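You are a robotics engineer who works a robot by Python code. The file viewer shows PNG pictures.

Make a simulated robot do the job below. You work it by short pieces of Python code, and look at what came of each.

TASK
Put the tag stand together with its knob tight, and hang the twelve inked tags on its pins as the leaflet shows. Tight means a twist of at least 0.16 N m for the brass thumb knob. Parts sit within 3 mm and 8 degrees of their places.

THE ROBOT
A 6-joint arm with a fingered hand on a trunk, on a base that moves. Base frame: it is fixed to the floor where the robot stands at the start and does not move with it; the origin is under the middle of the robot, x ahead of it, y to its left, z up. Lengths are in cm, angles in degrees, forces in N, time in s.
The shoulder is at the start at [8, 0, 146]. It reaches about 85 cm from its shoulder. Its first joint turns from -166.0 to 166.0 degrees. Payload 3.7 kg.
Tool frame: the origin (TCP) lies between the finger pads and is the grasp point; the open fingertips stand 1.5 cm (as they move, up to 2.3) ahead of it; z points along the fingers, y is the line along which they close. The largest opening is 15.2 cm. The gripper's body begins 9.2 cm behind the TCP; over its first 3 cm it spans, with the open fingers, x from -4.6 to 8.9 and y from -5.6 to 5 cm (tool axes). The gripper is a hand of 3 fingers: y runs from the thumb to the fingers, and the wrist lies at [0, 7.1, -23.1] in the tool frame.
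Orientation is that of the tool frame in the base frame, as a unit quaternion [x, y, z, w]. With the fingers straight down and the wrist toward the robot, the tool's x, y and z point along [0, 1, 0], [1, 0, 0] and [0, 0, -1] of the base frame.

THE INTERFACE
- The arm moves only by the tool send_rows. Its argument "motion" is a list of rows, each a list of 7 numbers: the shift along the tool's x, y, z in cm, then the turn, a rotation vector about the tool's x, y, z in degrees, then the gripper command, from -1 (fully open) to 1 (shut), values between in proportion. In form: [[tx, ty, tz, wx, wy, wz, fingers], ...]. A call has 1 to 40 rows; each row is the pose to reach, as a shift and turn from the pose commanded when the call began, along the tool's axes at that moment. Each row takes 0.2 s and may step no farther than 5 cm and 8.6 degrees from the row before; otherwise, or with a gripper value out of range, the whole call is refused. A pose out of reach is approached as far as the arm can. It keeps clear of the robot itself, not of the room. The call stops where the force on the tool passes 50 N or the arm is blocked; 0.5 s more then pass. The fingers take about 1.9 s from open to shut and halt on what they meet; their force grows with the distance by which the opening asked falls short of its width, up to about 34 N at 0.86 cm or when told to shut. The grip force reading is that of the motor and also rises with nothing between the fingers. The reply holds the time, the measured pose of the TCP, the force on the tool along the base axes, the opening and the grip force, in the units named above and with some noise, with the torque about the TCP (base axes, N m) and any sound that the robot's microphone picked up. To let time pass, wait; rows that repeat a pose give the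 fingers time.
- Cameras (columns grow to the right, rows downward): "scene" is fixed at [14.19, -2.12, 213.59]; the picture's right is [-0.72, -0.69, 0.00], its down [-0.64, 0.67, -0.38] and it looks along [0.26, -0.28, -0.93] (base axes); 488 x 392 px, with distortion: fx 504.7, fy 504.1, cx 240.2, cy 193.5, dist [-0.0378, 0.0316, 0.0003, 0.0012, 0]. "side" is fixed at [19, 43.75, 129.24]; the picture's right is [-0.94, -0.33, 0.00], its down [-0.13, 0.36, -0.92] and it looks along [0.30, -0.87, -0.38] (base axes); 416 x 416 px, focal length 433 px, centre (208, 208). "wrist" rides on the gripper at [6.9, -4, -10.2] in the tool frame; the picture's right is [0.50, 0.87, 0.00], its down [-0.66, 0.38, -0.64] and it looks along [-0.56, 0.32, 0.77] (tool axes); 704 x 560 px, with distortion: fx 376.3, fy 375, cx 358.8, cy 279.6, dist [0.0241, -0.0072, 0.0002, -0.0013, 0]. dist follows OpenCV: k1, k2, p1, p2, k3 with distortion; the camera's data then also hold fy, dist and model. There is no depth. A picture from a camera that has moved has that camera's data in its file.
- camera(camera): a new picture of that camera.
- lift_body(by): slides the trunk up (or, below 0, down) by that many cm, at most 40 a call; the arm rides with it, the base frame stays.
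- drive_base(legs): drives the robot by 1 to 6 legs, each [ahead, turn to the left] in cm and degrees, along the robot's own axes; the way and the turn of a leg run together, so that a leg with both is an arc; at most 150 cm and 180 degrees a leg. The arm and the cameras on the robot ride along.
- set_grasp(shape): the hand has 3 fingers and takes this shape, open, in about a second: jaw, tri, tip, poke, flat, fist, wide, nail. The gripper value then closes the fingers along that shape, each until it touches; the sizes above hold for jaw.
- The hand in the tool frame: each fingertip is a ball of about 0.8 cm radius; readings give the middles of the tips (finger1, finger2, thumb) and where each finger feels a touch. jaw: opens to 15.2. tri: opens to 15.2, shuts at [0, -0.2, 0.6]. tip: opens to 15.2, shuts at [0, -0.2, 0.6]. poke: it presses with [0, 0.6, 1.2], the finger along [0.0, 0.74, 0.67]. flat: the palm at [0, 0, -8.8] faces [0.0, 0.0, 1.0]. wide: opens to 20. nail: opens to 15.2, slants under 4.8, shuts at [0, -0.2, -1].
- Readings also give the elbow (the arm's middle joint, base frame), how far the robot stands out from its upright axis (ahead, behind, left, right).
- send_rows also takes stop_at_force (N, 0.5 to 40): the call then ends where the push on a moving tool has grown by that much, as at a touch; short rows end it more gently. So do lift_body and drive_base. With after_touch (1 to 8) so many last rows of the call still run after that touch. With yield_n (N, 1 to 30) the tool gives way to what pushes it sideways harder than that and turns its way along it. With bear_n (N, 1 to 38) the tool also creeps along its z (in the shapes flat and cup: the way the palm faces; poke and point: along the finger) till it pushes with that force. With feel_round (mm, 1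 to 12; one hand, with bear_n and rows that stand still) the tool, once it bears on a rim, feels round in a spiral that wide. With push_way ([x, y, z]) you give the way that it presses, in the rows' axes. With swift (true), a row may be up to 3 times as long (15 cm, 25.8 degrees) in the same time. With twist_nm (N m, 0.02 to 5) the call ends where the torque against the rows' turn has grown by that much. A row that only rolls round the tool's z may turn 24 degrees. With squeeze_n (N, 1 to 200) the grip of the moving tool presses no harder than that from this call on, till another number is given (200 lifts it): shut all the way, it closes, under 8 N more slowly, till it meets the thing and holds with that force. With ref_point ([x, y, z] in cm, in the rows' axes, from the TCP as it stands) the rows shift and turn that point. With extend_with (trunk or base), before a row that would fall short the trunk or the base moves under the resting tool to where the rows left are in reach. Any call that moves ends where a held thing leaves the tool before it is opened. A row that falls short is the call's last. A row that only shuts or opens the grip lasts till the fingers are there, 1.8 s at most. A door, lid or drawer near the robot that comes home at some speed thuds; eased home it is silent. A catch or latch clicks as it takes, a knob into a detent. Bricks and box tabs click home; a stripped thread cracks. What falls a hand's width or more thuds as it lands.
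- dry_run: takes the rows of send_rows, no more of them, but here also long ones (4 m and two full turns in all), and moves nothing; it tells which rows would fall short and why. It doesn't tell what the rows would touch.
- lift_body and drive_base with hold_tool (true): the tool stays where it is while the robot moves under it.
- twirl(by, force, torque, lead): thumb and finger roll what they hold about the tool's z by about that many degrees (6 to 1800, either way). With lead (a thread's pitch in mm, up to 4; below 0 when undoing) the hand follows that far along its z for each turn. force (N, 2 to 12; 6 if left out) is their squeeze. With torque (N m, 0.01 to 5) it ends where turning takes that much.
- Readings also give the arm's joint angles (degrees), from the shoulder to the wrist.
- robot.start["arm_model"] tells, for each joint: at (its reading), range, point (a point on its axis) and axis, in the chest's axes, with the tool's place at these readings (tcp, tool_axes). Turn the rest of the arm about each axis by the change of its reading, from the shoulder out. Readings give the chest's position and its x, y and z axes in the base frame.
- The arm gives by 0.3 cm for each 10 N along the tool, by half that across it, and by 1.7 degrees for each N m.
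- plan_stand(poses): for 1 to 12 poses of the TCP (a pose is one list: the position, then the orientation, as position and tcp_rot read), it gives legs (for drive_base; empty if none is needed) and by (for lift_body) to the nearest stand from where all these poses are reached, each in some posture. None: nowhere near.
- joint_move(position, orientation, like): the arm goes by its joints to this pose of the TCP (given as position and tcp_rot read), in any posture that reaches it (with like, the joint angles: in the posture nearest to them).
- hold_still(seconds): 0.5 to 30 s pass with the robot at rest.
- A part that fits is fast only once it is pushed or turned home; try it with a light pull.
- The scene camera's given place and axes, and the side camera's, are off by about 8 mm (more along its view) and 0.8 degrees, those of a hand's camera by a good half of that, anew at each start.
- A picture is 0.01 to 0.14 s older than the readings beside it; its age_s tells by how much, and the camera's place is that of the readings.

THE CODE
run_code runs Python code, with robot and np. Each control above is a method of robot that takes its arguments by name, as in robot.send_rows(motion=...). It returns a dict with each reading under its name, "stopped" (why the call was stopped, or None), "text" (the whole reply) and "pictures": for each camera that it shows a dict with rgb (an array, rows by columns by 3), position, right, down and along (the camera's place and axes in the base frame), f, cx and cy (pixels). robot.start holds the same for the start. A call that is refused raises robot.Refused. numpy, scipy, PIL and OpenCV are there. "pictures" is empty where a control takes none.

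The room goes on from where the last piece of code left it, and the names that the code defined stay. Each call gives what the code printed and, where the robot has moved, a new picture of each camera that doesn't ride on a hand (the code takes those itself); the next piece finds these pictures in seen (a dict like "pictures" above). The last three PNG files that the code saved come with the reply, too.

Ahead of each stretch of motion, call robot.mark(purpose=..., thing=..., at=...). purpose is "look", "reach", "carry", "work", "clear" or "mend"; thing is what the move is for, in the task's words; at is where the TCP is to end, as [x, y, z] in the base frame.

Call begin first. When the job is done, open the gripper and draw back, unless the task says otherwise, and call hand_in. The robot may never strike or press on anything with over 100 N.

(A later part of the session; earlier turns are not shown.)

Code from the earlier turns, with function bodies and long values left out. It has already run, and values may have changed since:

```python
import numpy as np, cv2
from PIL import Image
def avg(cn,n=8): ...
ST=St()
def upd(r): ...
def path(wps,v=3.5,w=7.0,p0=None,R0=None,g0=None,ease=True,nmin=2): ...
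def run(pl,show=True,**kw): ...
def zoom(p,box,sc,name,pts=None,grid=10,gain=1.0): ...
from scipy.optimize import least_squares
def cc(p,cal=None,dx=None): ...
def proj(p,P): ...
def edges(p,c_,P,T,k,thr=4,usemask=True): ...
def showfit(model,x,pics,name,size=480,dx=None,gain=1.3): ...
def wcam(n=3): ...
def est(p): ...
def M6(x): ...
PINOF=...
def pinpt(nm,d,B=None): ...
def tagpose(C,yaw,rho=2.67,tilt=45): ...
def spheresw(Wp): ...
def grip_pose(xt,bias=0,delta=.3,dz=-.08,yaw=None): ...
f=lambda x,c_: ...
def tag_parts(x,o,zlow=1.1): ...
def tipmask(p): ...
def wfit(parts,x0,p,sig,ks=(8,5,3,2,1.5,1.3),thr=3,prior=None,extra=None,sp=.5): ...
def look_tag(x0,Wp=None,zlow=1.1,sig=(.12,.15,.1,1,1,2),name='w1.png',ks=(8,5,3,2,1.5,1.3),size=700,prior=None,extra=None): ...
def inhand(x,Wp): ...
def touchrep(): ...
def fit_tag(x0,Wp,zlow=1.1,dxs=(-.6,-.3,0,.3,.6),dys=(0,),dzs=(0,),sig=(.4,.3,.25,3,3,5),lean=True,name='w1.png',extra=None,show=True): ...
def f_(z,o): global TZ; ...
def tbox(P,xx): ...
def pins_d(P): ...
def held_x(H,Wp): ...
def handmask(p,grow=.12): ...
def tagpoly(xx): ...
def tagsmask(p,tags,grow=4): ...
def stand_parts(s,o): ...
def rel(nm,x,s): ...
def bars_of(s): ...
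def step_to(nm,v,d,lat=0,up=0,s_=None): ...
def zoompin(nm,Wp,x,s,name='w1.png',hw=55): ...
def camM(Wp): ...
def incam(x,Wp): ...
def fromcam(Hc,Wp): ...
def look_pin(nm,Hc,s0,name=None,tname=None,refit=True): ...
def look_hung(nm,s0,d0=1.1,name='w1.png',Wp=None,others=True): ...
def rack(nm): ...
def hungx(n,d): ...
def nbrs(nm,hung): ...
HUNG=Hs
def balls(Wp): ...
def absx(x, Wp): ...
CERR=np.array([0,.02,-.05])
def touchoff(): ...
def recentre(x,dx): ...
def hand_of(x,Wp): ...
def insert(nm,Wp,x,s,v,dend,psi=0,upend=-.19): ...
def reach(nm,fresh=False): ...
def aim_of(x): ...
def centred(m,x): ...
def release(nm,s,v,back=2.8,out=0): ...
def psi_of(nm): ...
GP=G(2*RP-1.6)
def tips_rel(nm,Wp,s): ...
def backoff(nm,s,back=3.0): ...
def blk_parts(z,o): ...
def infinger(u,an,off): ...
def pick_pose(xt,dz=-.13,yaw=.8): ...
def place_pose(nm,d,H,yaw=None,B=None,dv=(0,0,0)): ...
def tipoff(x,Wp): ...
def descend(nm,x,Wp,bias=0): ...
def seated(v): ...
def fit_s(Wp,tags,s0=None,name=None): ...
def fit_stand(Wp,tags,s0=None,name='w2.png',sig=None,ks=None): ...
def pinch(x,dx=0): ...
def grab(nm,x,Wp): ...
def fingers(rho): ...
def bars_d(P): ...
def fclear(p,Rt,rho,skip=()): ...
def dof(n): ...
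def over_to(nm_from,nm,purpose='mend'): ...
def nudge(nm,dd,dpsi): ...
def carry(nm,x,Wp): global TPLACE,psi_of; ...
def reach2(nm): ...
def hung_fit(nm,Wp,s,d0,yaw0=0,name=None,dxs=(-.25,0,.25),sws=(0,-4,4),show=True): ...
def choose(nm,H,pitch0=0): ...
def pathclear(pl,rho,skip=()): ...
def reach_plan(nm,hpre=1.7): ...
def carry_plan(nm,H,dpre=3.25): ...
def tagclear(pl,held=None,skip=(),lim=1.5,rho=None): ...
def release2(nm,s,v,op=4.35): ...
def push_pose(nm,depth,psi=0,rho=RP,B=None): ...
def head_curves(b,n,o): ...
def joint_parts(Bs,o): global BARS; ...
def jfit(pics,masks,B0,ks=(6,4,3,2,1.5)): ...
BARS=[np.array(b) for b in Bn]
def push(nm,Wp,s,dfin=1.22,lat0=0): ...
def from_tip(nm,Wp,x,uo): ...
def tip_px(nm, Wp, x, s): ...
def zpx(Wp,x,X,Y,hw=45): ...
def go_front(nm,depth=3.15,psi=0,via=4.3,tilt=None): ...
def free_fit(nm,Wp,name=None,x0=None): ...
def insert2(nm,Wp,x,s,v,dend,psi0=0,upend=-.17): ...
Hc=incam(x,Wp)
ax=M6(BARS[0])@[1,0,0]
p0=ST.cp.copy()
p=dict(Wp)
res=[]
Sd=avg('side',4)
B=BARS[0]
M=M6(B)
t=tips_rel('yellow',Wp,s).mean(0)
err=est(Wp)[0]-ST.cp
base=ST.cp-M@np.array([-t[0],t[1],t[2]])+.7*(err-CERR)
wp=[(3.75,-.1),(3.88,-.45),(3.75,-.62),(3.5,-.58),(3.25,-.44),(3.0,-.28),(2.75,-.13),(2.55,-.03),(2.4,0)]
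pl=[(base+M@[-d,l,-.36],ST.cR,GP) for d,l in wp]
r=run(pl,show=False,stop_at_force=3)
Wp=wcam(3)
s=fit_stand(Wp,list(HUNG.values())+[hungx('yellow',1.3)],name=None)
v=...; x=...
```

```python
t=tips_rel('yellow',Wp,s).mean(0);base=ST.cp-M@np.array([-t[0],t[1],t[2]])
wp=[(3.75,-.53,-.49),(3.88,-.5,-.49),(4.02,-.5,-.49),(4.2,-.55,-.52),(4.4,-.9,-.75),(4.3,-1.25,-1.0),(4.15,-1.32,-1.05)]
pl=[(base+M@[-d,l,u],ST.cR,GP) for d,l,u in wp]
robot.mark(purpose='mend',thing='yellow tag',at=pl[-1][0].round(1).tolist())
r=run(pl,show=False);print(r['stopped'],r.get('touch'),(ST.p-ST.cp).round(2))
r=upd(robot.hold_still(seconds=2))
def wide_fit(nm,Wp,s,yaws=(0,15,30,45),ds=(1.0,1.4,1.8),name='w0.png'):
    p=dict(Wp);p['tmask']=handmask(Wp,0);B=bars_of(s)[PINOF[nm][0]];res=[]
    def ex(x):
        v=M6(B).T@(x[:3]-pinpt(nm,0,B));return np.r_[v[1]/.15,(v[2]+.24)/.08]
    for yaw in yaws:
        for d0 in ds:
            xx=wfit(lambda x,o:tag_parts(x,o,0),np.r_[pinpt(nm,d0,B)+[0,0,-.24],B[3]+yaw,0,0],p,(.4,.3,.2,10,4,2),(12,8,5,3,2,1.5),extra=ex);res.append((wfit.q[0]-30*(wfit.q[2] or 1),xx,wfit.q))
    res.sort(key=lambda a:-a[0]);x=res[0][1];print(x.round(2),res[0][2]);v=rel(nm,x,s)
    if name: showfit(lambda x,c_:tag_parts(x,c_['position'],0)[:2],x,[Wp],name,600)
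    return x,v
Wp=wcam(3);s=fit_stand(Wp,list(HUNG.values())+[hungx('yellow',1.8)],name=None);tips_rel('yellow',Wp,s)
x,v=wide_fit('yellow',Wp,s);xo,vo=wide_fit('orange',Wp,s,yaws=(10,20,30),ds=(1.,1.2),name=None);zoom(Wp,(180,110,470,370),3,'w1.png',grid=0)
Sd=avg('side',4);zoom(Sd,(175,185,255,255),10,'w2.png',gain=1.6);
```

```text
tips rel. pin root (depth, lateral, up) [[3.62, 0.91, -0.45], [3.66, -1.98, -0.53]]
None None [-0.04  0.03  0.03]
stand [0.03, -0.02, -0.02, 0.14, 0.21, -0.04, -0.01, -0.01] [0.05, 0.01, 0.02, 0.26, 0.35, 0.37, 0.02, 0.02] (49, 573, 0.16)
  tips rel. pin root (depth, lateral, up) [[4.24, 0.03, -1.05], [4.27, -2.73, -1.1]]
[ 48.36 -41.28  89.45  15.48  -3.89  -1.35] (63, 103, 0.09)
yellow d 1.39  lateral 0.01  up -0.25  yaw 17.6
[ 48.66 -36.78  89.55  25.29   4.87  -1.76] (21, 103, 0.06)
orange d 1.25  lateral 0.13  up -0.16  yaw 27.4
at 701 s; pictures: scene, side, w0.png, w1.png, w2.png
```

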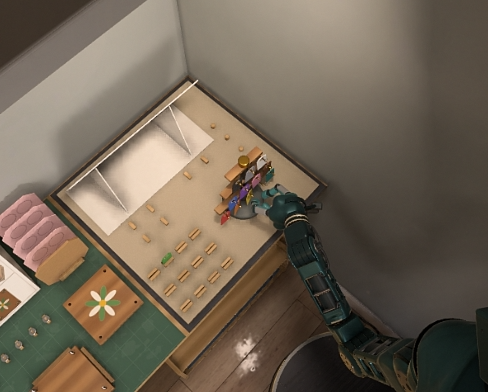

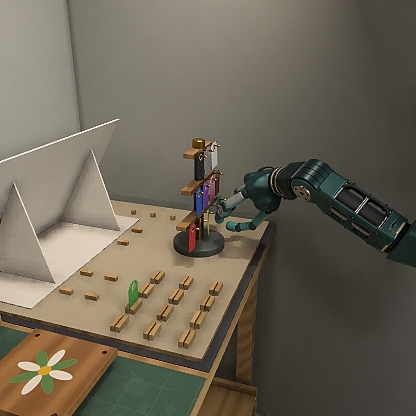

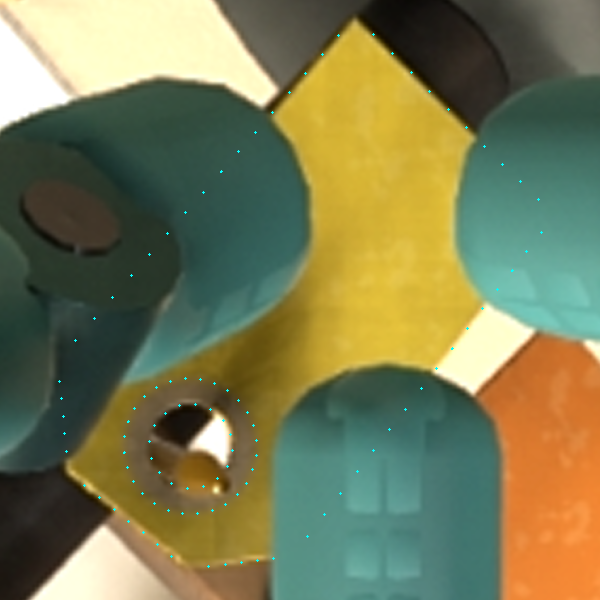

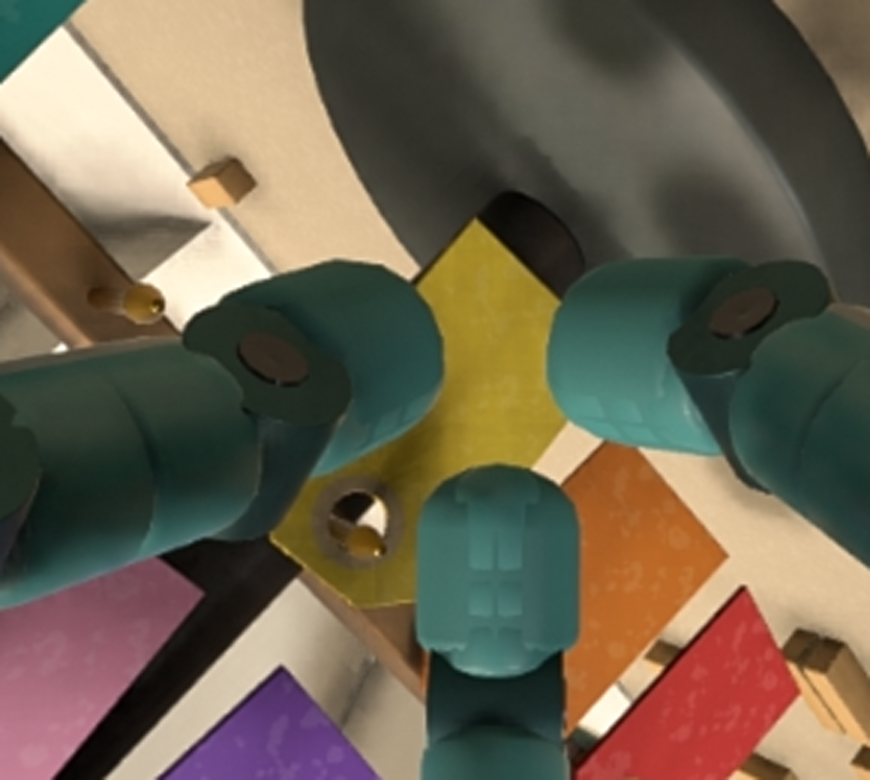

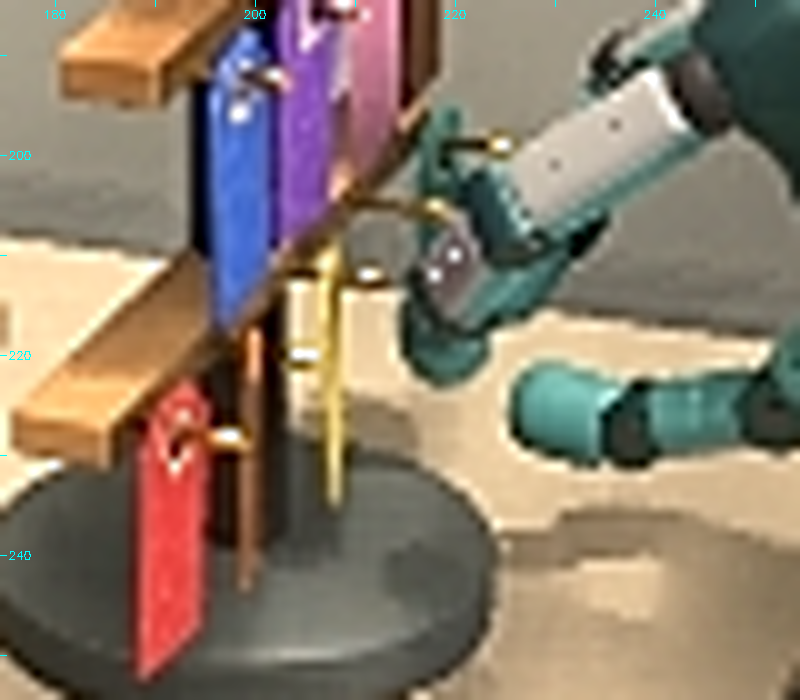

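```python
t=tips_rel('yellow',Wp,s).mean(0);err=est(Wp)[0]-ST.cp;base=ST.cp-M@np.array([-t[0],t[1],t[2]])+.7*(err-CERR)
wp=[(4.15,-1.0,-.85),(3.8,-.45,-.5),(3.35,-.24,-.36),(3.0,-.2,-.34),(2.75,-.13,-.34),(2.52,-.06,-.34),(2.32,-.02,-.34),(2.14,0,-.34),(2.02,0,-.34)]
pl=[(base+M@[-d,l,u],ST.cR,GP) for d,l,u in wp];print([fclear(a,b,1.63).get('pins') for a,b,_ in pl])
robot.mark(purpose='mend',thing='yellow tag',at=pl[-1][0].round(1).tolist())
r=run(pl,show=False);print(r['stopped'],r.get('touch'),r['contact_force'],(ST.p-ST.cp).round(2))
Wp=wcam(3);s=fit_stand(Wp,list(HUNG.values())+[hungx('yellow',1.)],name=None);tips_rel('yellow',Wp,s)
x,v=hung_fit('yellow',Wp,s,.95,0,name='w0.png');zoompin('yellow',Wp,x,s,'w2.png',hw=45);
```

```text
tips rel. pin root (depth, lateral, up) [[4.24, 0.03, -1.05], [4.27, -2.73, -1.1]]
[0.44, 0.4, 0.32, 0.24, 0.28, 0.34, 0.38, 0.37, 0.37]
None None [-0.4, 0.8, -0.5] [-0.   -0.2   0.12]
stand [0.18, -0.08, -0.07, 0.38, 0.45, 0.0, -0.01, 0.0] [0.04, 0.01, 0.01, 0.22, 0.29, 0.4, 0.02, 0.03] (81, 573, 0.28)
  tips rel. pin root (depth, lateral, up) [[2.05, 1.16, -0.19], [2.09, -1.6, -0.24]]
yellow d 1.04 lateral 0.17 up -0.30 | yaw -1.6 swing -5.3 pitch -1.1 (46, 103, 0.06)
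at 703 s; pictures: scene, side, w0.png, w2.png
```

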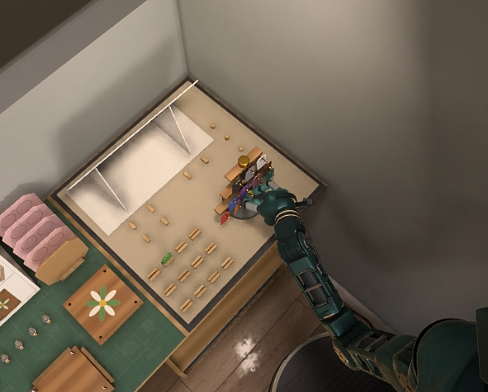

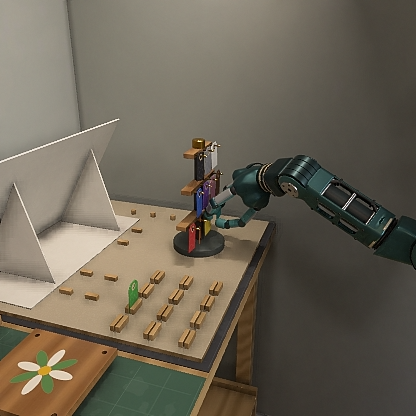

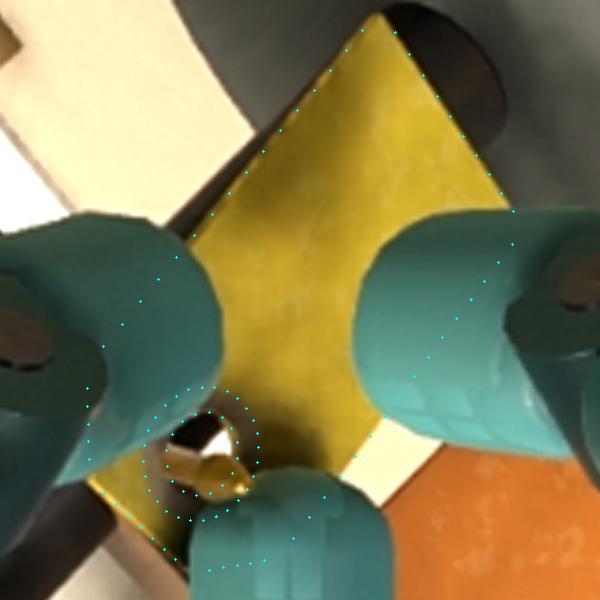

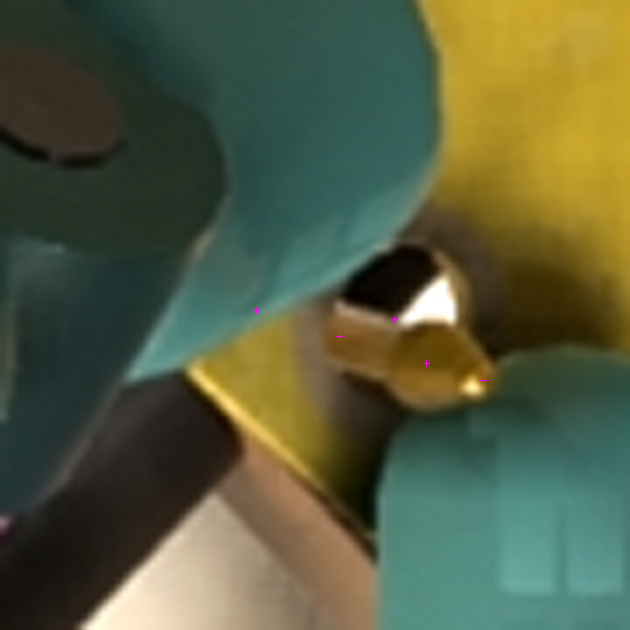

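```python
HUNG['yellow']=np.r_[pinpt('yellow',1.)+[0,.17,-.28],-3.7,-5.3,0];HUNG['orange']=np.r_[pinpt('orange',1.2)+[0,0,-.28],23,0,0]
p0=ST.cp.copy();ax=M@[1,0,0];P,Rt=push_pose('orange',3.35);P2,_=push_pose('orange',4.3);P=P+[0,-.2,0];P2=P2+[0,-.3,0]
pl=[(p0-ax*.3,ST.cR,GP)]+path([(p0-ax*2.1,None,GP),(P2-CERR,Rt,GP),(P-CERR,Rt,GP)],v=1.6,p0=p0-ax*.3)
w=pathclear(pl[2:],1.65)
robot.mark(purpose='mend',thing='orange tag',at=P.round(1).tolist())
r=run(pl,show=False);print(r['stopped'],(ST.p-ST.cp).round(2))
Wp=wcam(3);s=fit_stand(Wp,list(HUNG.values()),name=None);tips_rel('orange',Wp,s)
x,v=wide_fit('orange',Wp,s,yaws=(15,25,32),ds=(1.,1.25));hung_fit('yellow',Wp,s,1.,0);zoom(Wp,(150,80,470,370),3,'w1.png',grid=0);
```

```text
stand clearances {'pins': (0.38, 16, 5), 'orange': (0.31, 16, 5), 'yellow': (1.41, 32, 5)}
None [-0.07 -0.15  0.04]
stand [-0.02, 0.06, 0.17, 0.31, 0.0, 0.0, -0.01, 0.0] [0.06, 0.01, 0.02, 0.26, 0.4, 0.4, 0.02, 0.03] (68, 573, 0.35)
  tips rel. pin root (depth, lateral, up) [[3.4, 1.02, -0.5], [3.46, -1.74, -0.55]]
[ 49.02 -36.95  89.57  20.17   3.77  -1.71] (35, 103, 0.07)
orange d 0.82  lateral -0.11  up -0.33  yaw 22.1
yellow d 1.10 lateral 0.17 up -0.27 | yaw -1.5 swing -5.1 pitch -1.5 (86, 103, 0.15)
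at 705 s; pictures: scene, side, w0.png, w1.png
```

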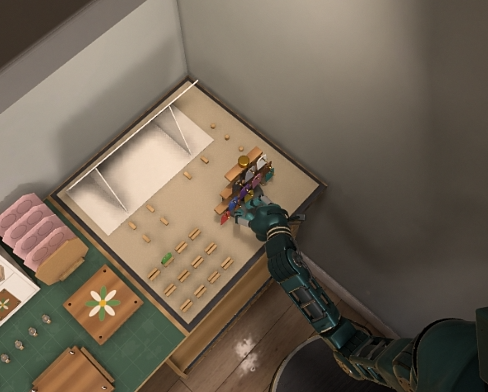

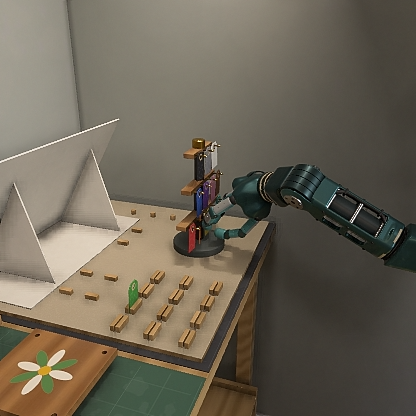

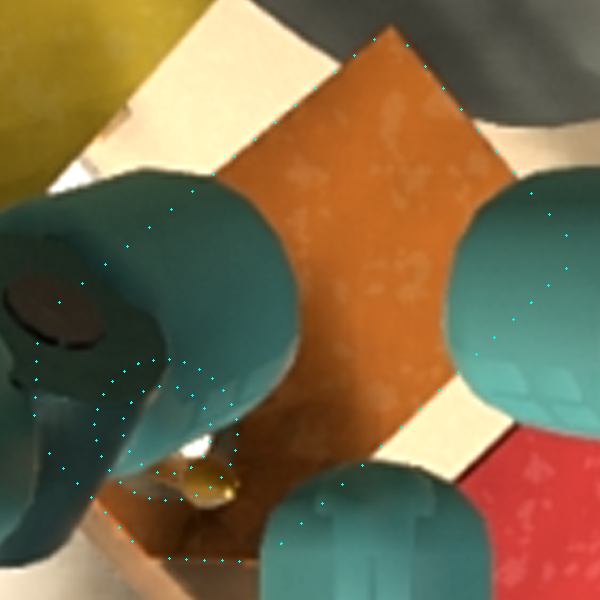

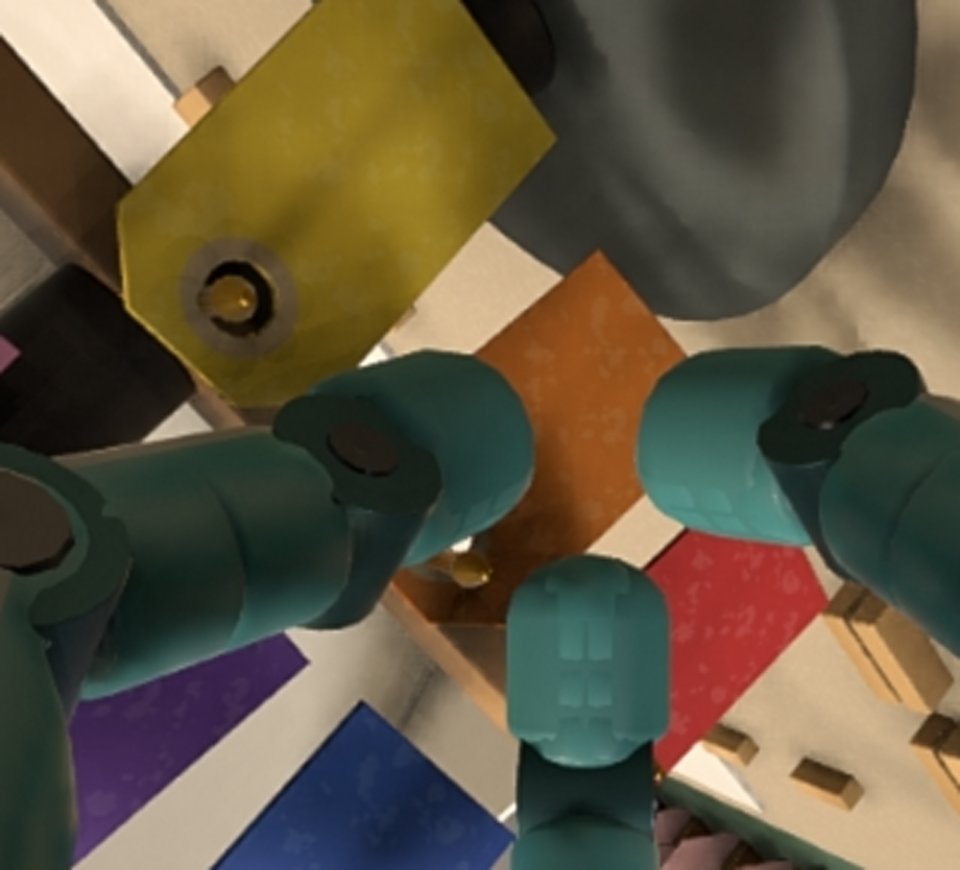

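```python
zoompin('orange',Wp,x,s,'w1.png',hw=45)
Wp,x,s,v=push('orange',Wp,s,dfin=1.11,lat0=-.2)
t=tips_rel('orange',Wp,s)
if t[:,0].mean()<2.1: HUNG['orange']=hungx('orange',.85);Wp,x,s,v=backoff('orange',s,back=2.8);zoompin('orange',Wp,x,s,'w2.png',hw=45)
```

```text
tips rel. pin root (depth, lateral, up) [[3.4, 1.02, -0.5], [3.46, -1.74, -0.55]]
  stopped None None err [ 0.   -0.21  0.03] [1.64 1.56 1.6 ]
stand [-0.01, -0.04, -0.04, 0.17, 0.0, 0.0, -0.02, 0.0] [0.05, 0.01, 0.02, 0.25, 0.4, 0.4, 0.02, 0.03] (55, 573, 0.23)
  tips rel. pin root (depth, lateral, up) [[2.05, 1.27, -0.1], [2.1, -1.49, -0.15]]
orange d 1.00 lateral -0.21 up -0.30 | yaw 1.8 swing 5.9 pitch -1.0 (40, 103, 0.09)
  tips rel. pin root (depth, lateral, up) [[2.05, 1.27, -0.1], [2.1, -1.49, -0.15]]
stand [0.09, -0.05, -0.02, 0.41, 0.0, 0.0, -0.0, 0.0] [0.09, 0.02, 0.03, 0.21, 0.4, 0.4, 0.03, 0.03] (73, 573, 0.21)
orange d 1.03 lateral -0.18 up -0.27 | yaw 1.3 swing 5.8 pitch -0.8 (71, 103, 0.11)
red d 1.09 lateral -0.21 up -0.25 | yaw 0.9 swing 5.9 pitch -0.9 (42, 103, 0.04)
yellow d 1.10 lateral 0.21 up -0.27 | yaw -1.2 swing -5.1 pitch -0.7 (74, 103, 0.13)
at 708 s; pictures: scene, side, w0.png, w1.png, w2.png
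```

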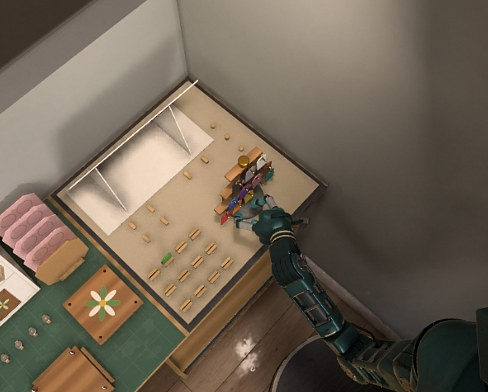

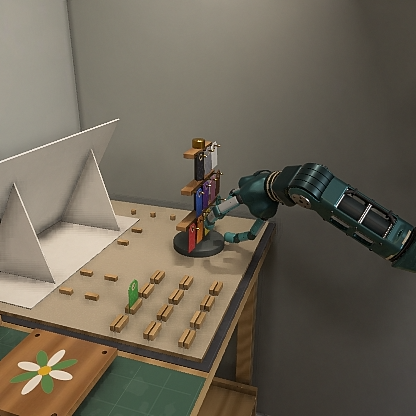

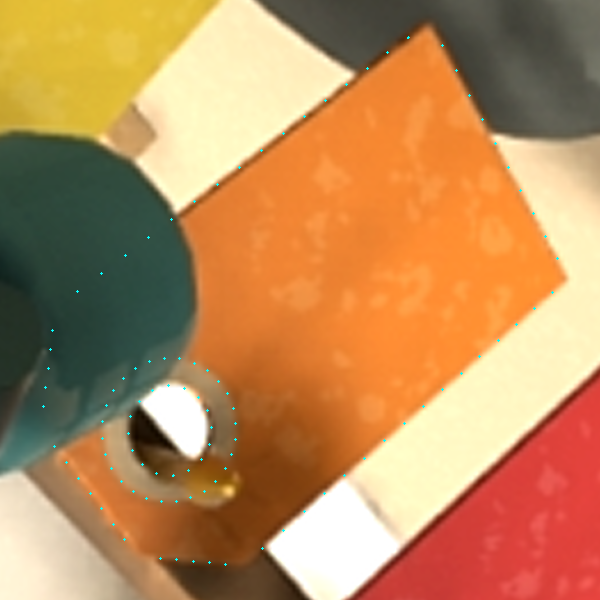

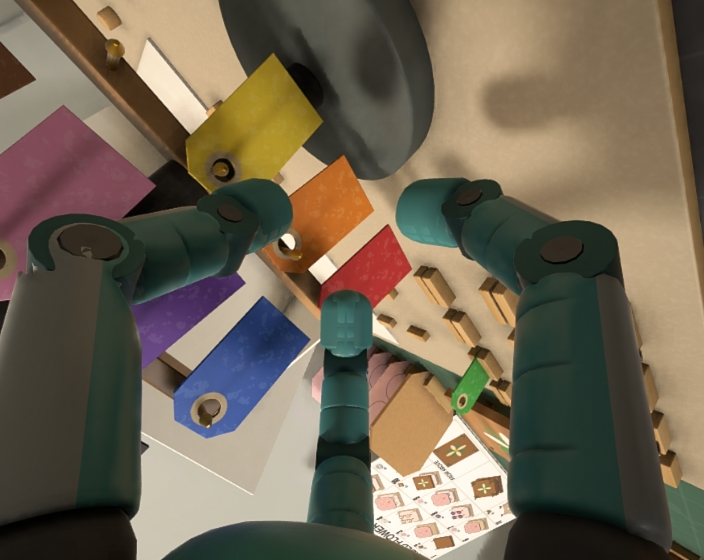

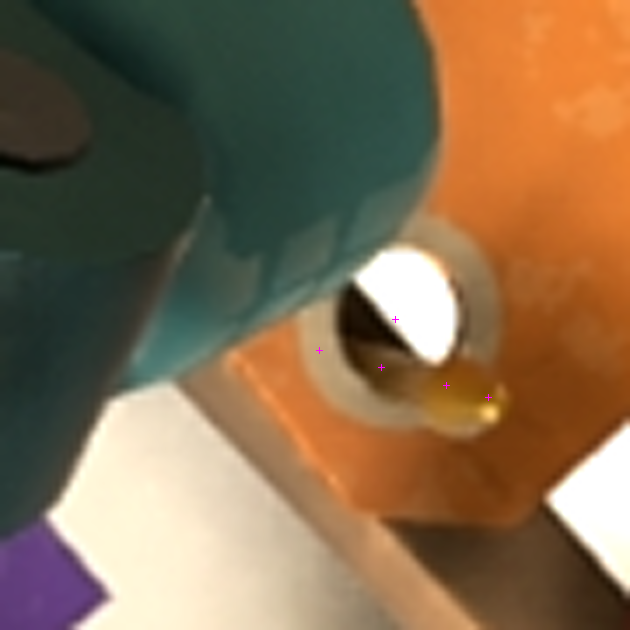

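```python
HUNG['red']=np.r_[pinpt('red',1.)+[0,-.2,-.28],-1,5.9,0];HUNG['teal']=np.r_[pinpt('teal',.84)+[0,0,-.28],-1,-.7,0]
def aim_of(x): return -.07 if x[5]<-1.6 else (-.2 if x[5]>1.8 else -.14)
def centred(m,x): return abs(m[0]-aim_of(x))<.09 and -.45<m[2]<.1
out=reach2('green')
if out:
  Wp,x=out
  if np.abs((x-rack('green'))[:3]).max()<.5 and fit_tag.q[0]>60:
    Wp,x,m,ok=grab('green',x,Wp)
    H=hand_of(x,Wp)
    for tilt in(42,46):
      for psi in(0,-3,-6,-9):
        Rt=tagpose([0,0,0],BARS[0][3]+psi,tilt=tilt)[1];p=pinpt('green',1.62)+[0,0,-.19]-Rt@H[0]
        print(tilt,psi,fclear(p-[.06,0,0],Rt,2.92))
```

```text
13 rows; qmin [ -31.    3.    0.   80.  -57.  -78. -107.] qmax [ -3.  28.   0. 119. -42. -57. -83.] end [-31.  27.   0.  80. -57. -73. -83.] 
   {'tags': (-3.1, 30, 12)}
{'hand-rgreen': (0.26, 32, 12)}
  stand clearances {'pins': (1.54, 16, 0)}
  stopped None err [ 0.03 -0.06  0.14]
tag [53.21, -14.16, 85.86, 0.96, -0.42, -1.72] [0.07, 0.05, 0.05, 0.66, 0.52, 0.78] (91, 93, 0.05)
pinch centre rel. hole when closed [-0.   -0.04  1.74] rho 3.04 each [[0.13, 2.58, 1.87], [0.15, -2.67, 1.82]]
  vs rack [-0.03 -0.03 -0.04  0.16 -0.42 -1.72]
1 rows; qmin [-31.  26.   0.  77. -58. -71. -80.] qmax [-31.  26.   0.  77. -58. -71. -80.] end [-31.  26.   0.  77. -58. -71. -80.] 
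   {'table': (1.3, 30, 0), 'tags': (-3.9, 29, 0)}
{}
  stopped None err [ 0.21 -0.16  0.06] F [0.3, -0.1, -1.1] None
tag [53.3, -14.06, 85.9, 1.14, -0.62, -0.6] [0.08, 0.05, 0.04, 0.74, 0.67, 0.99] (85, 93, 0.07)
pinch centre rel. hole when closed [-0.03 -0.18 -0.15] rho 3.04 each [[0.1, 2.44, -0.01], [0.12, -2.81, -0.08]]
touch-tip (world) [(1, [0.13, -0.59, 0.06]), (2, [0.04, 0.61, -0.0])] rho [2.45 2.55 2.56] F 1.7
tag [53.12, -14.28, 85.97, 1.69, 0.25, -2.32] [0.09, 0.06, 0.04, 0.91, 0.66, 1.01] (76, 93, 0.1)
pinch centre rel. hole when closed [-0.12 -0.06 -0.02] rho 2.56 each [[-0.12, 2.16, -0.08], [-0.22, -2.28, -0.04]]
  grip ok True
42 0 {'pins': 0.08, 'pink': 0.13, 'teal': -0.29, 'yellow': -0.39}
42 -3 {'bar': 0.52, 'pins': 0.1, 'pink': -0.03, 'teal': -0.14, 'yellow': -0.51}
42 -6 {'bar': 0.38, 'pins': 0.12, 'pink': -0.19, 'purple': 0.53, 'teal': 0.01, 'yellow': -0.62}
42 -9 {'bar': 0.24, 'pins': 0.16, 'pink': -0.32, 'purple': 0.36, 'teal': 0.15, 'yellow': -0.76}
46 0 {'pins': 0.07, 'pink': 0.25, 'teal': -0.27, 'yellow': -0.38}
46 -3 {'bar': 0.54, 'pins': 0.09, 'pink': 0.08, 'teal': -0.12, 'yellow': -0.5}
46 -6 {'bar': 0.4, 'pins': 0.12, 'pink': -0.07, 'teal': 0.02, 'yellow': -0.6}
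46 -9 {'bar': 0.26, 'pins': 0.15, 'pink': -0.21, 'purple': 0.46, 'teal': 0.17, 'yellow': -0.72}
at 714 s; pictures: scene, side, w1.png
```

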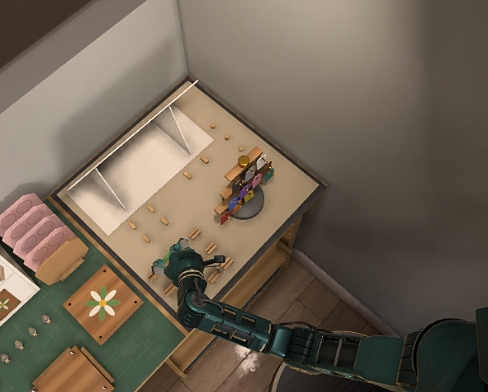

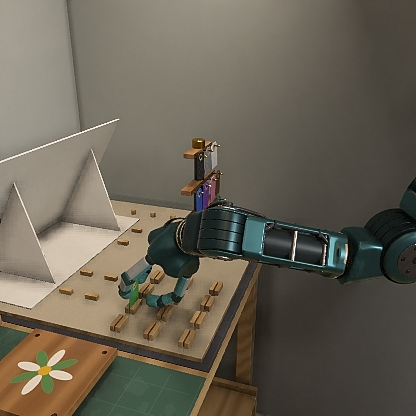

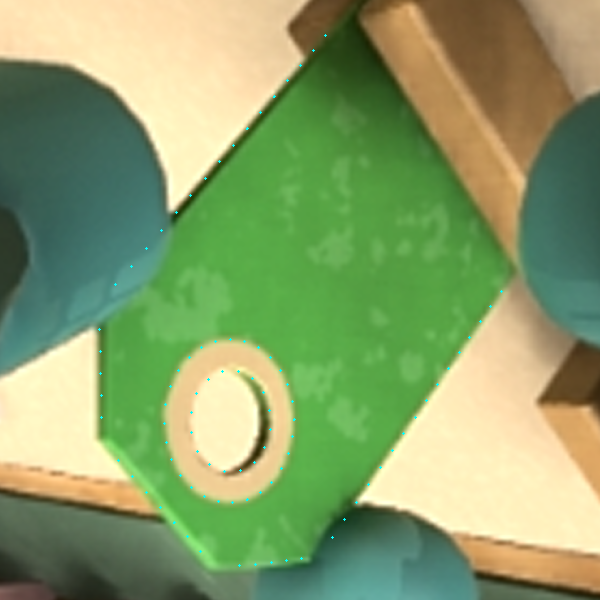

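```python
_choose=choose
choose=lambda nm,H,p=0:(45,-4.5)
out=carry('green',x,Wp)
if out: Wp,x,s,v=out;tipoff(x,Wp)
```

```text
20 rows; qmin [ -31.    2.    0.   78.  -58.  -77. -112.] qmax [ 12.  26.   0. 118. -30. -50. -81.] end [  11.    9.    0.  107.  -32.  -50. -110.] 
   {'tags': (-4.1, 29, 0), 'bars': (-0.3, 39, 19)}
{'hand-pins': (0.91, 22, 17), 'tag-pins': (0.57, 17, 17)}
  stand clearances {}
  stopped None err [ 0.   -0.33  0.13]
touch-tip (world) [(1, [0.02, -0.65, 0.08]), (2, [0.15, 0.66, 0.05])] rho [2.45 2.57 2.56] F 1.9
tag [46.1, -45.98, 89.8, -4.77, 2.38, -11.01] [0.09, 0.04, 0.03, 0.7, 0.55, 0.51] (80, 103, 0.09)
  moved in hand [-0.13 -0.06  0.03  1.14  2.59 -0.59]
stand [0.03, -0.01, -0.07, 0.2, -0.0, 0.0, -0.0, 0.0] [0.07, 0.01, 0.02, 0.26, 0.4, 0.4, 0.02, 0.03] (36, 573, 0.16)
green d 3.47  lateral -0.38  up 0.14  yaw -2.7
pinch centre rel. hole when closed [ 0.01  0.01 -0.05] rho 2.57 each [[0.05, 2.22, -0.19], [-0.14, -2.2, 0.02]]
at 719 s; pictures: scene, side, w2.png, w1.png
```

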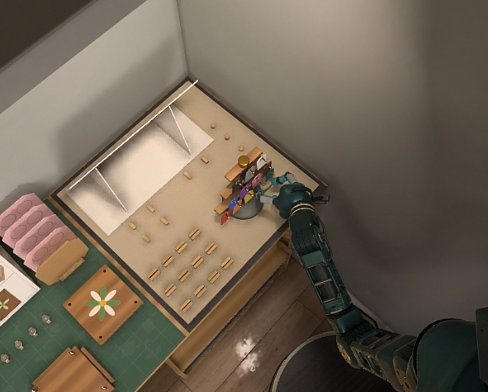

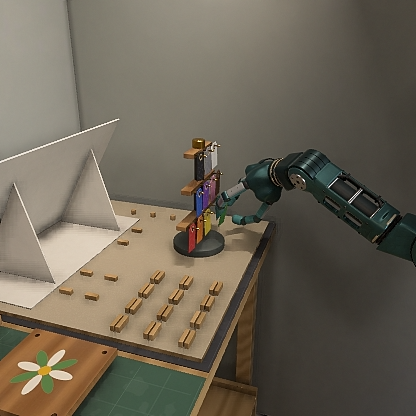

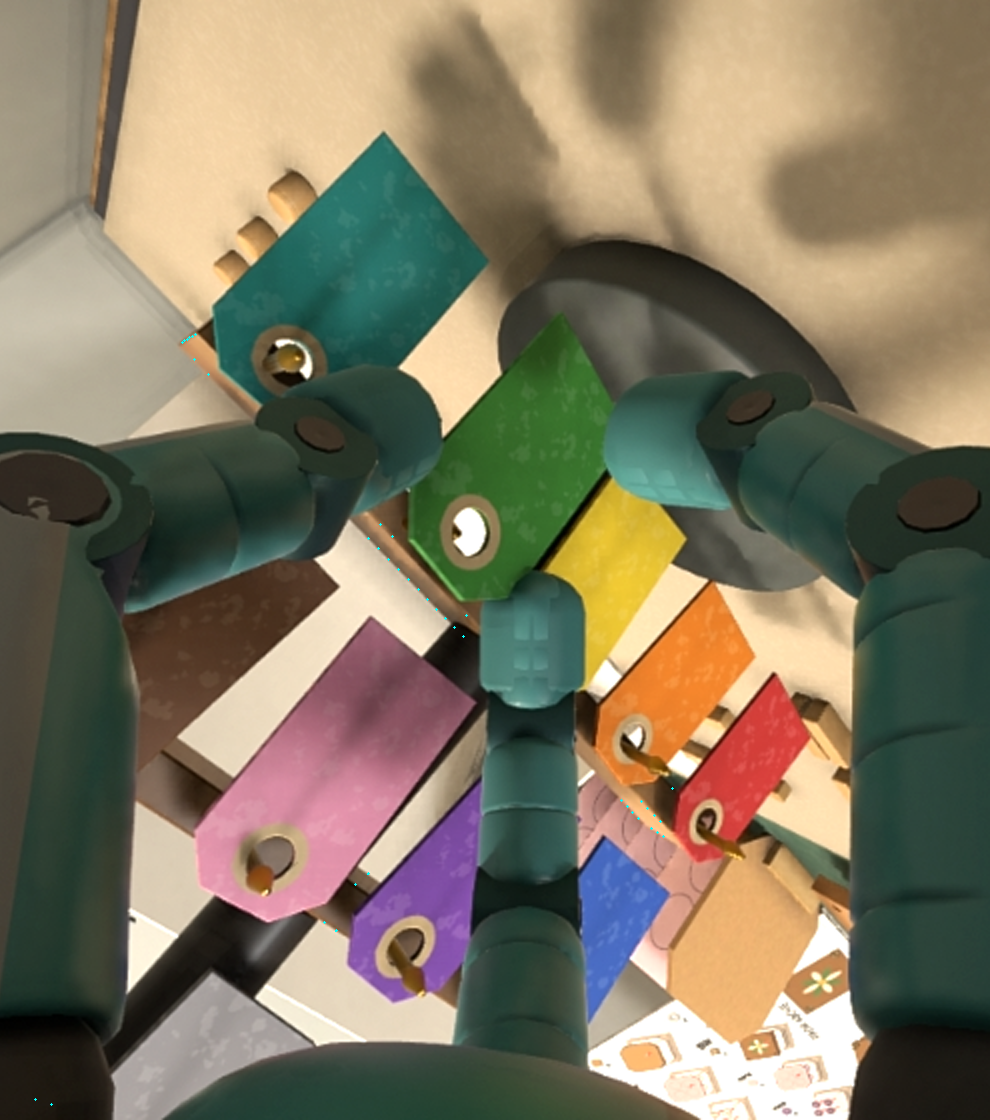

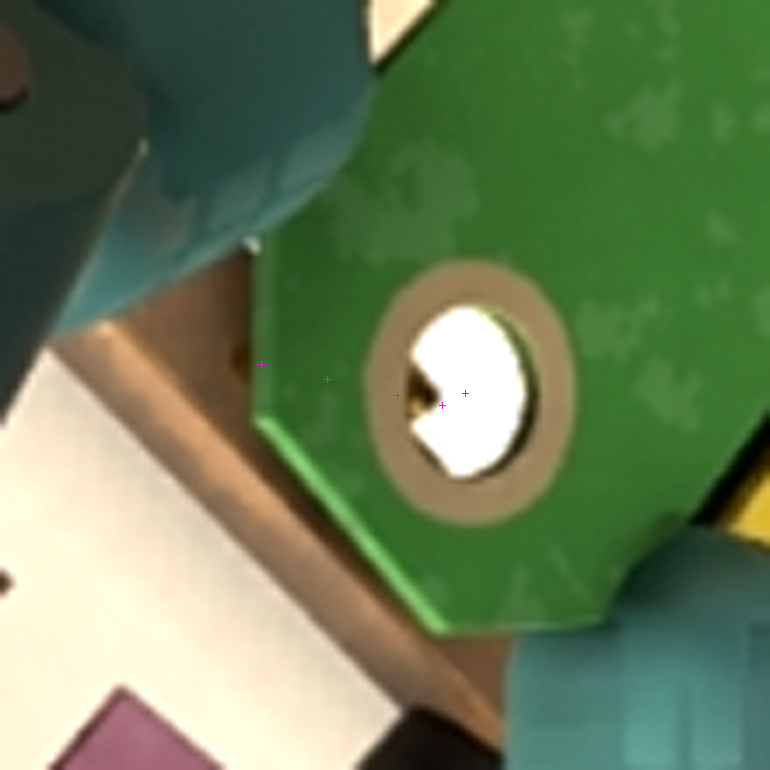

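```python
def fit_stand3(Wp,held=None,tags=None,name=None):
    mh=handmask(Wp)|(tagsmask(Wp,[held],5) if held is not None else False);mt=tagsmask(Wp,list(HUNG.values()) if tags is None else tags,8);c_=cc(Wp);t=np.zeros(3)
    for k in(6,4,3,2,1.5):
        P,T,w,n0=joint_parts(BARS,c_['position']-t);u,nn,ok=edges(Wp,c_,P+t,T,k,3,False)
        ii=(np.clip(u[:,1].astype(int),0,559),np.clip(u[:,0].astype(int),0,703));m=mh[ii];m[:n0]|=mt[ii][:n0];ok&=~m&(w>0)&((P-c_['position'])@np.array(c_['along'])>3)
        def res(t):
            e=((proj(c_,P[ok]+t)-u[ok])*nn[ok]).sum(1)*w[ok]/max(.5,k/5);return np.r_[np.sign(e)*np.sqrt(np.log1p(e**2))*.7,t/.09]
        t=least_squares(res,t).x
    print('stand3',t.round(2),int(ok.sum()));return np.r_[t,np.zeros(5)]
s=fit_stand3(Wp,x);v=rel('green',x,s)
Hc=incam(x,Wp);err=est(Wp)[0]-ST.cp;p0=ST.cp.copy();dl=M@(np.array([-2.85,0,0])-v)+.7*(err-CERR);print(dl)
r=run([(p0+dl*[a,b,b],ST.cR,ST.g) for a,b in((.3,.5),(.7,.9),(1,1))],show=False);print((ST.p-ST.cp).round(2));touchrep()
def look_pin3(nm,Hc):
    Wp=wcam(3);x0=fromcam(Hc,Wp);x=wfit(lambda x,o:tag_parts(x,o,0),x0,Wp,(.06,.06,.06,1,1,2),(3,2,1.5,1.3));print('  moved in hand',(x-x0).round(2),wfit.q);q=wfit.q
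    s=fit_stand3(Wp,x);v=rel(nm,x,s);zoompin(nm,Wp,x,s);return Wp,x,s,v,q[0]>60
Wp,x,s,v,good=look_pin3('green',Hc)
```

```text
stand3 [ 0.08 -0.05 -0.08] 46
green d 3.51  lateral -0.35  up 0.15  yaw -2.5
[ 0.64888254  0.08706964 -0.0724563 ]
[-0.11 -0.22  0.01]
touch-tip (world) [(1, [-0.0, -0.7, 0.09]), (2, [0.19, 0.62, 0.05])] rho [2.45 2.57 2.56] F 2.7
  moved in hand [-0.01 -0.    0.   -0.27  0.01 -0.06] (79, 103, 0.09)
stand3 [0.05 0.03 0.04] 51
green d 2.89  lateral -0.19  up -0.01  yaw -2.4
at 719 s; pictures: scene, side, w1.png
```

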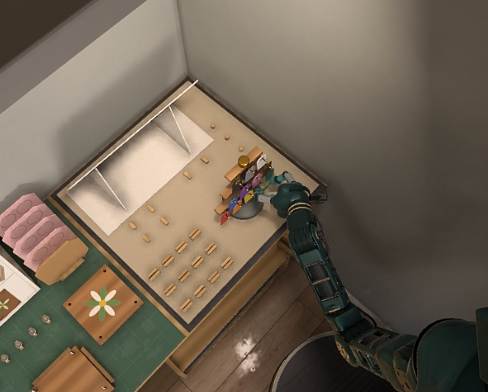

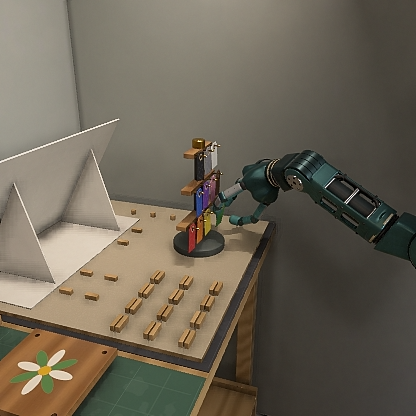

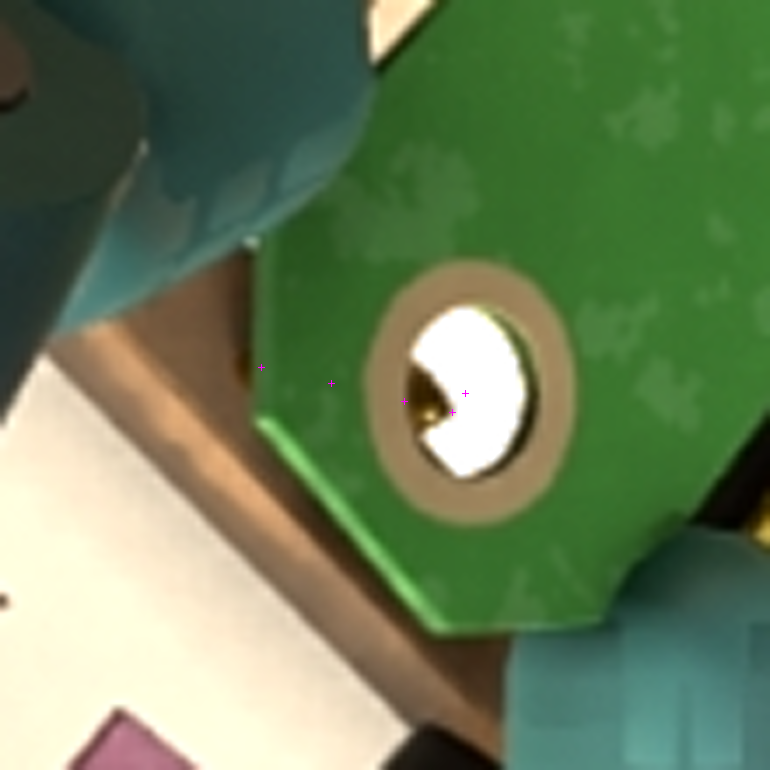

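```python
import inspect
Wp,x,s,v,good=look_pin3('green',Hc)
print(v,good, ST.p-ST.cp, CERR)
Image.fromarray(Wp['rgb']).save('w1.png')
```

```text
moved in hand [-0.01 -0.    0.   -0.25  0.01 -0.05] (79, 103, 0.08)
stand3 [0.05 0.03 0.04] 51
green d 2.89  lateral -0.19  up -0.01  yaw -2.4
[-2.89121522 -0.19474378 -0.01383591] True [-0.10598076 -0.22375928  0.0117654 ] [ 0.    0.02 -0.05]
at 719 s; pictures: w1.png
```

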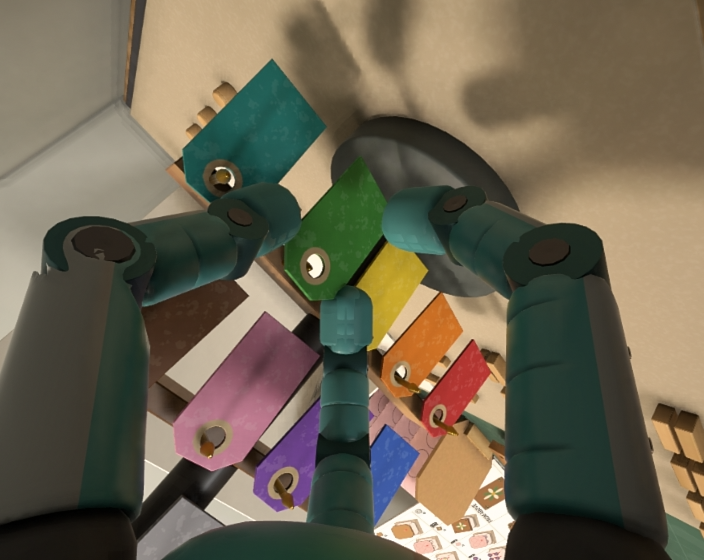

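```python
zoompin('green',Wp,x,s,'w2.png',hw=35)
print(touchrep())
c_=cc(Wp);B=bars_of(s)[PINOF['green'][0]]
print(proj(c_,np.array([pinpt('green',d,B) for d in (0,1,1.95,2.52)]+[x[:3]])).round(1))
print(proj(c_,np.array([pinpt('green',2.52,B)+M6(B)@o for o in np.array([[0,.1,0],[0,0,.1],[.1,0,0]])])).round(1))
```

```text
touch-tip (world) [(1, [-0.0, -0.7, 0.09]), (2, [0.19, 0.62, 0.05])] rho [2.45 2.57 2.56] F 2.7
None
[[284.9 262. ]
 [294.9 264.3]
 [305.3 266.8]
 [312.2 268.4]
 [314.  265.6]]
[[313.7 270.2]
 [310.4 270.3]
 [310.9 268.1]]
at 719 s; pictures: w2.png
```

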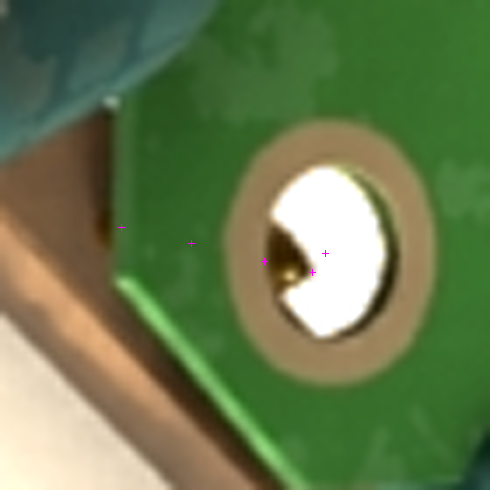

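```python
robot.mark(purpose='carry',thing='green tag',at=(ST.cp+[1.3,0,-.1]).round(1).tolist())
v2=v+np.array([0,-.07,0])
Wp,x,s,v=insert2('green',Wp,x,s,v2,1.57,upend=-.08)
Image.fromarray(Wp['rgb']).save('w0.png')
```

```text
stopped None err [ 0.04 -0.03  0.19] F [1.2, 0.2, 0.4]
touch-tip (world) [(1, [-0.07, -0.58, 0.05]), (2, [0.12, 0.68, 0.06])] rho [2.45 2.57 2.56] F 2.5
  tag moved in hand [0.01, 0.0, -0.0, -0.86, -0.35, 0.05] (81, 103, 0.11)
stand [0.05, 0.02, 0.04, 0.41, 0.0, 0.0, 0.01, 0.0] [0.06, 0.01, 0.02, 0.24, 0.4, 0.4, 0.02, 0.03] (46, 573, 0.17)
green d 1.50  lateral 0.04  up 0.04  yaw -3.4
at 721 s; pictures: scene, side, w1.png, w0.png
```

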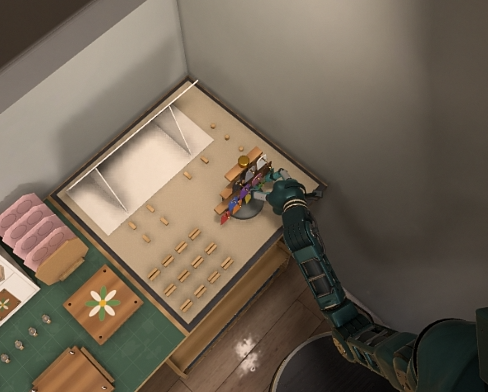

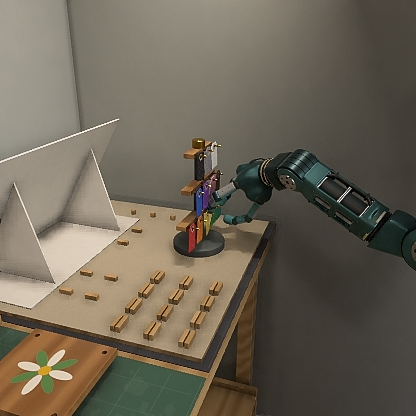

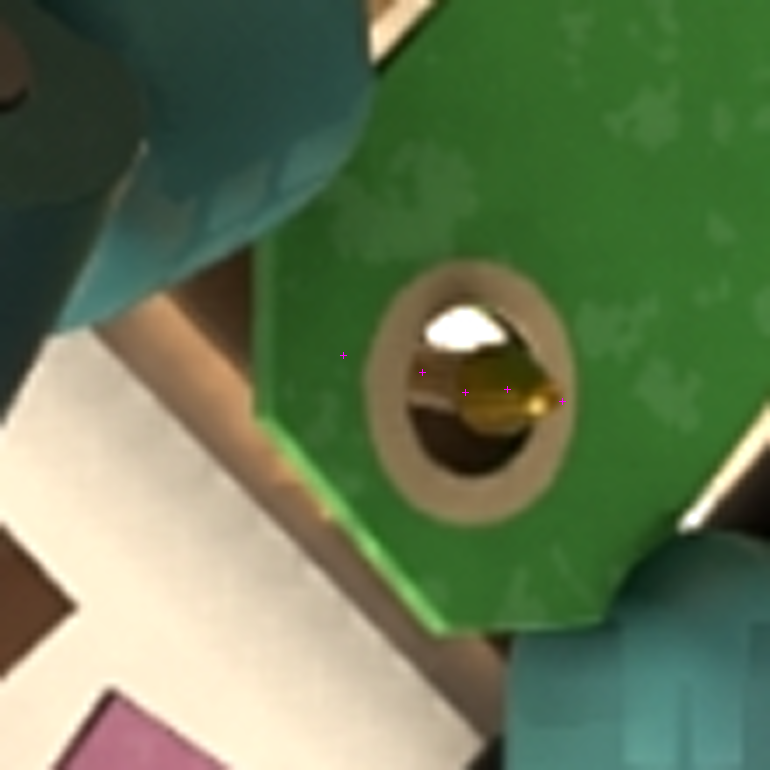

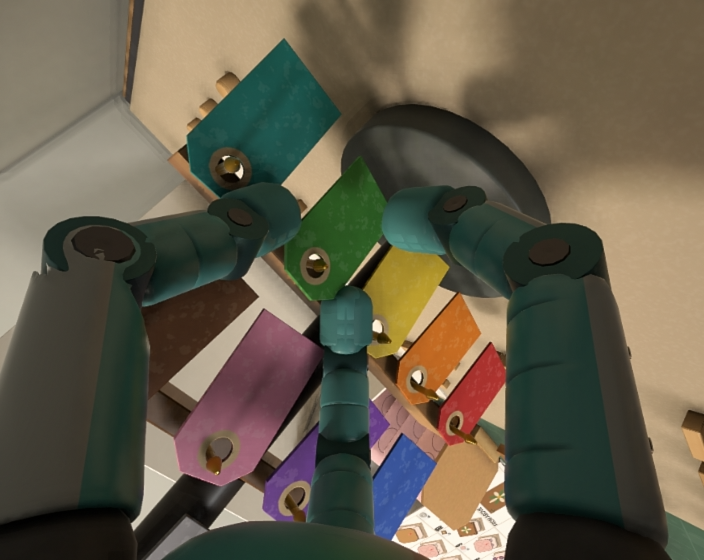

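```python
Wp,s=release2('green',s,v)
x,v=hung_fit('green',Wp,s,1.55,0,name='w0.png')
zoompin('green',Wp,x,s,'w2.png',hw=45)
```

```text
stopped None None err [-0.27 -0.18  0.17] [1.73 1.77 1.62]
stand [-0.08, 0.01, 0.07, 0.34, 0.04, 0.0, -0.01, 0.0] [0.06, 0.01, 0.02, 0.26, 0.4, 0.4, 0.02, 0.03] (40, 573, 0.23)
  tips rel. pin root (depth, lateral, up) [[3.53, 1.49, -0.29], [3.67, -1.5, -0.36]]
green d 1.65 lateral -0.03 up -0.23 | yaw 0.6 swing 1.6 pitch -1.5 (43, 103, 0.12)
at 724 s; pictures: scene, side, w1.png, w0.png, w2.png
```

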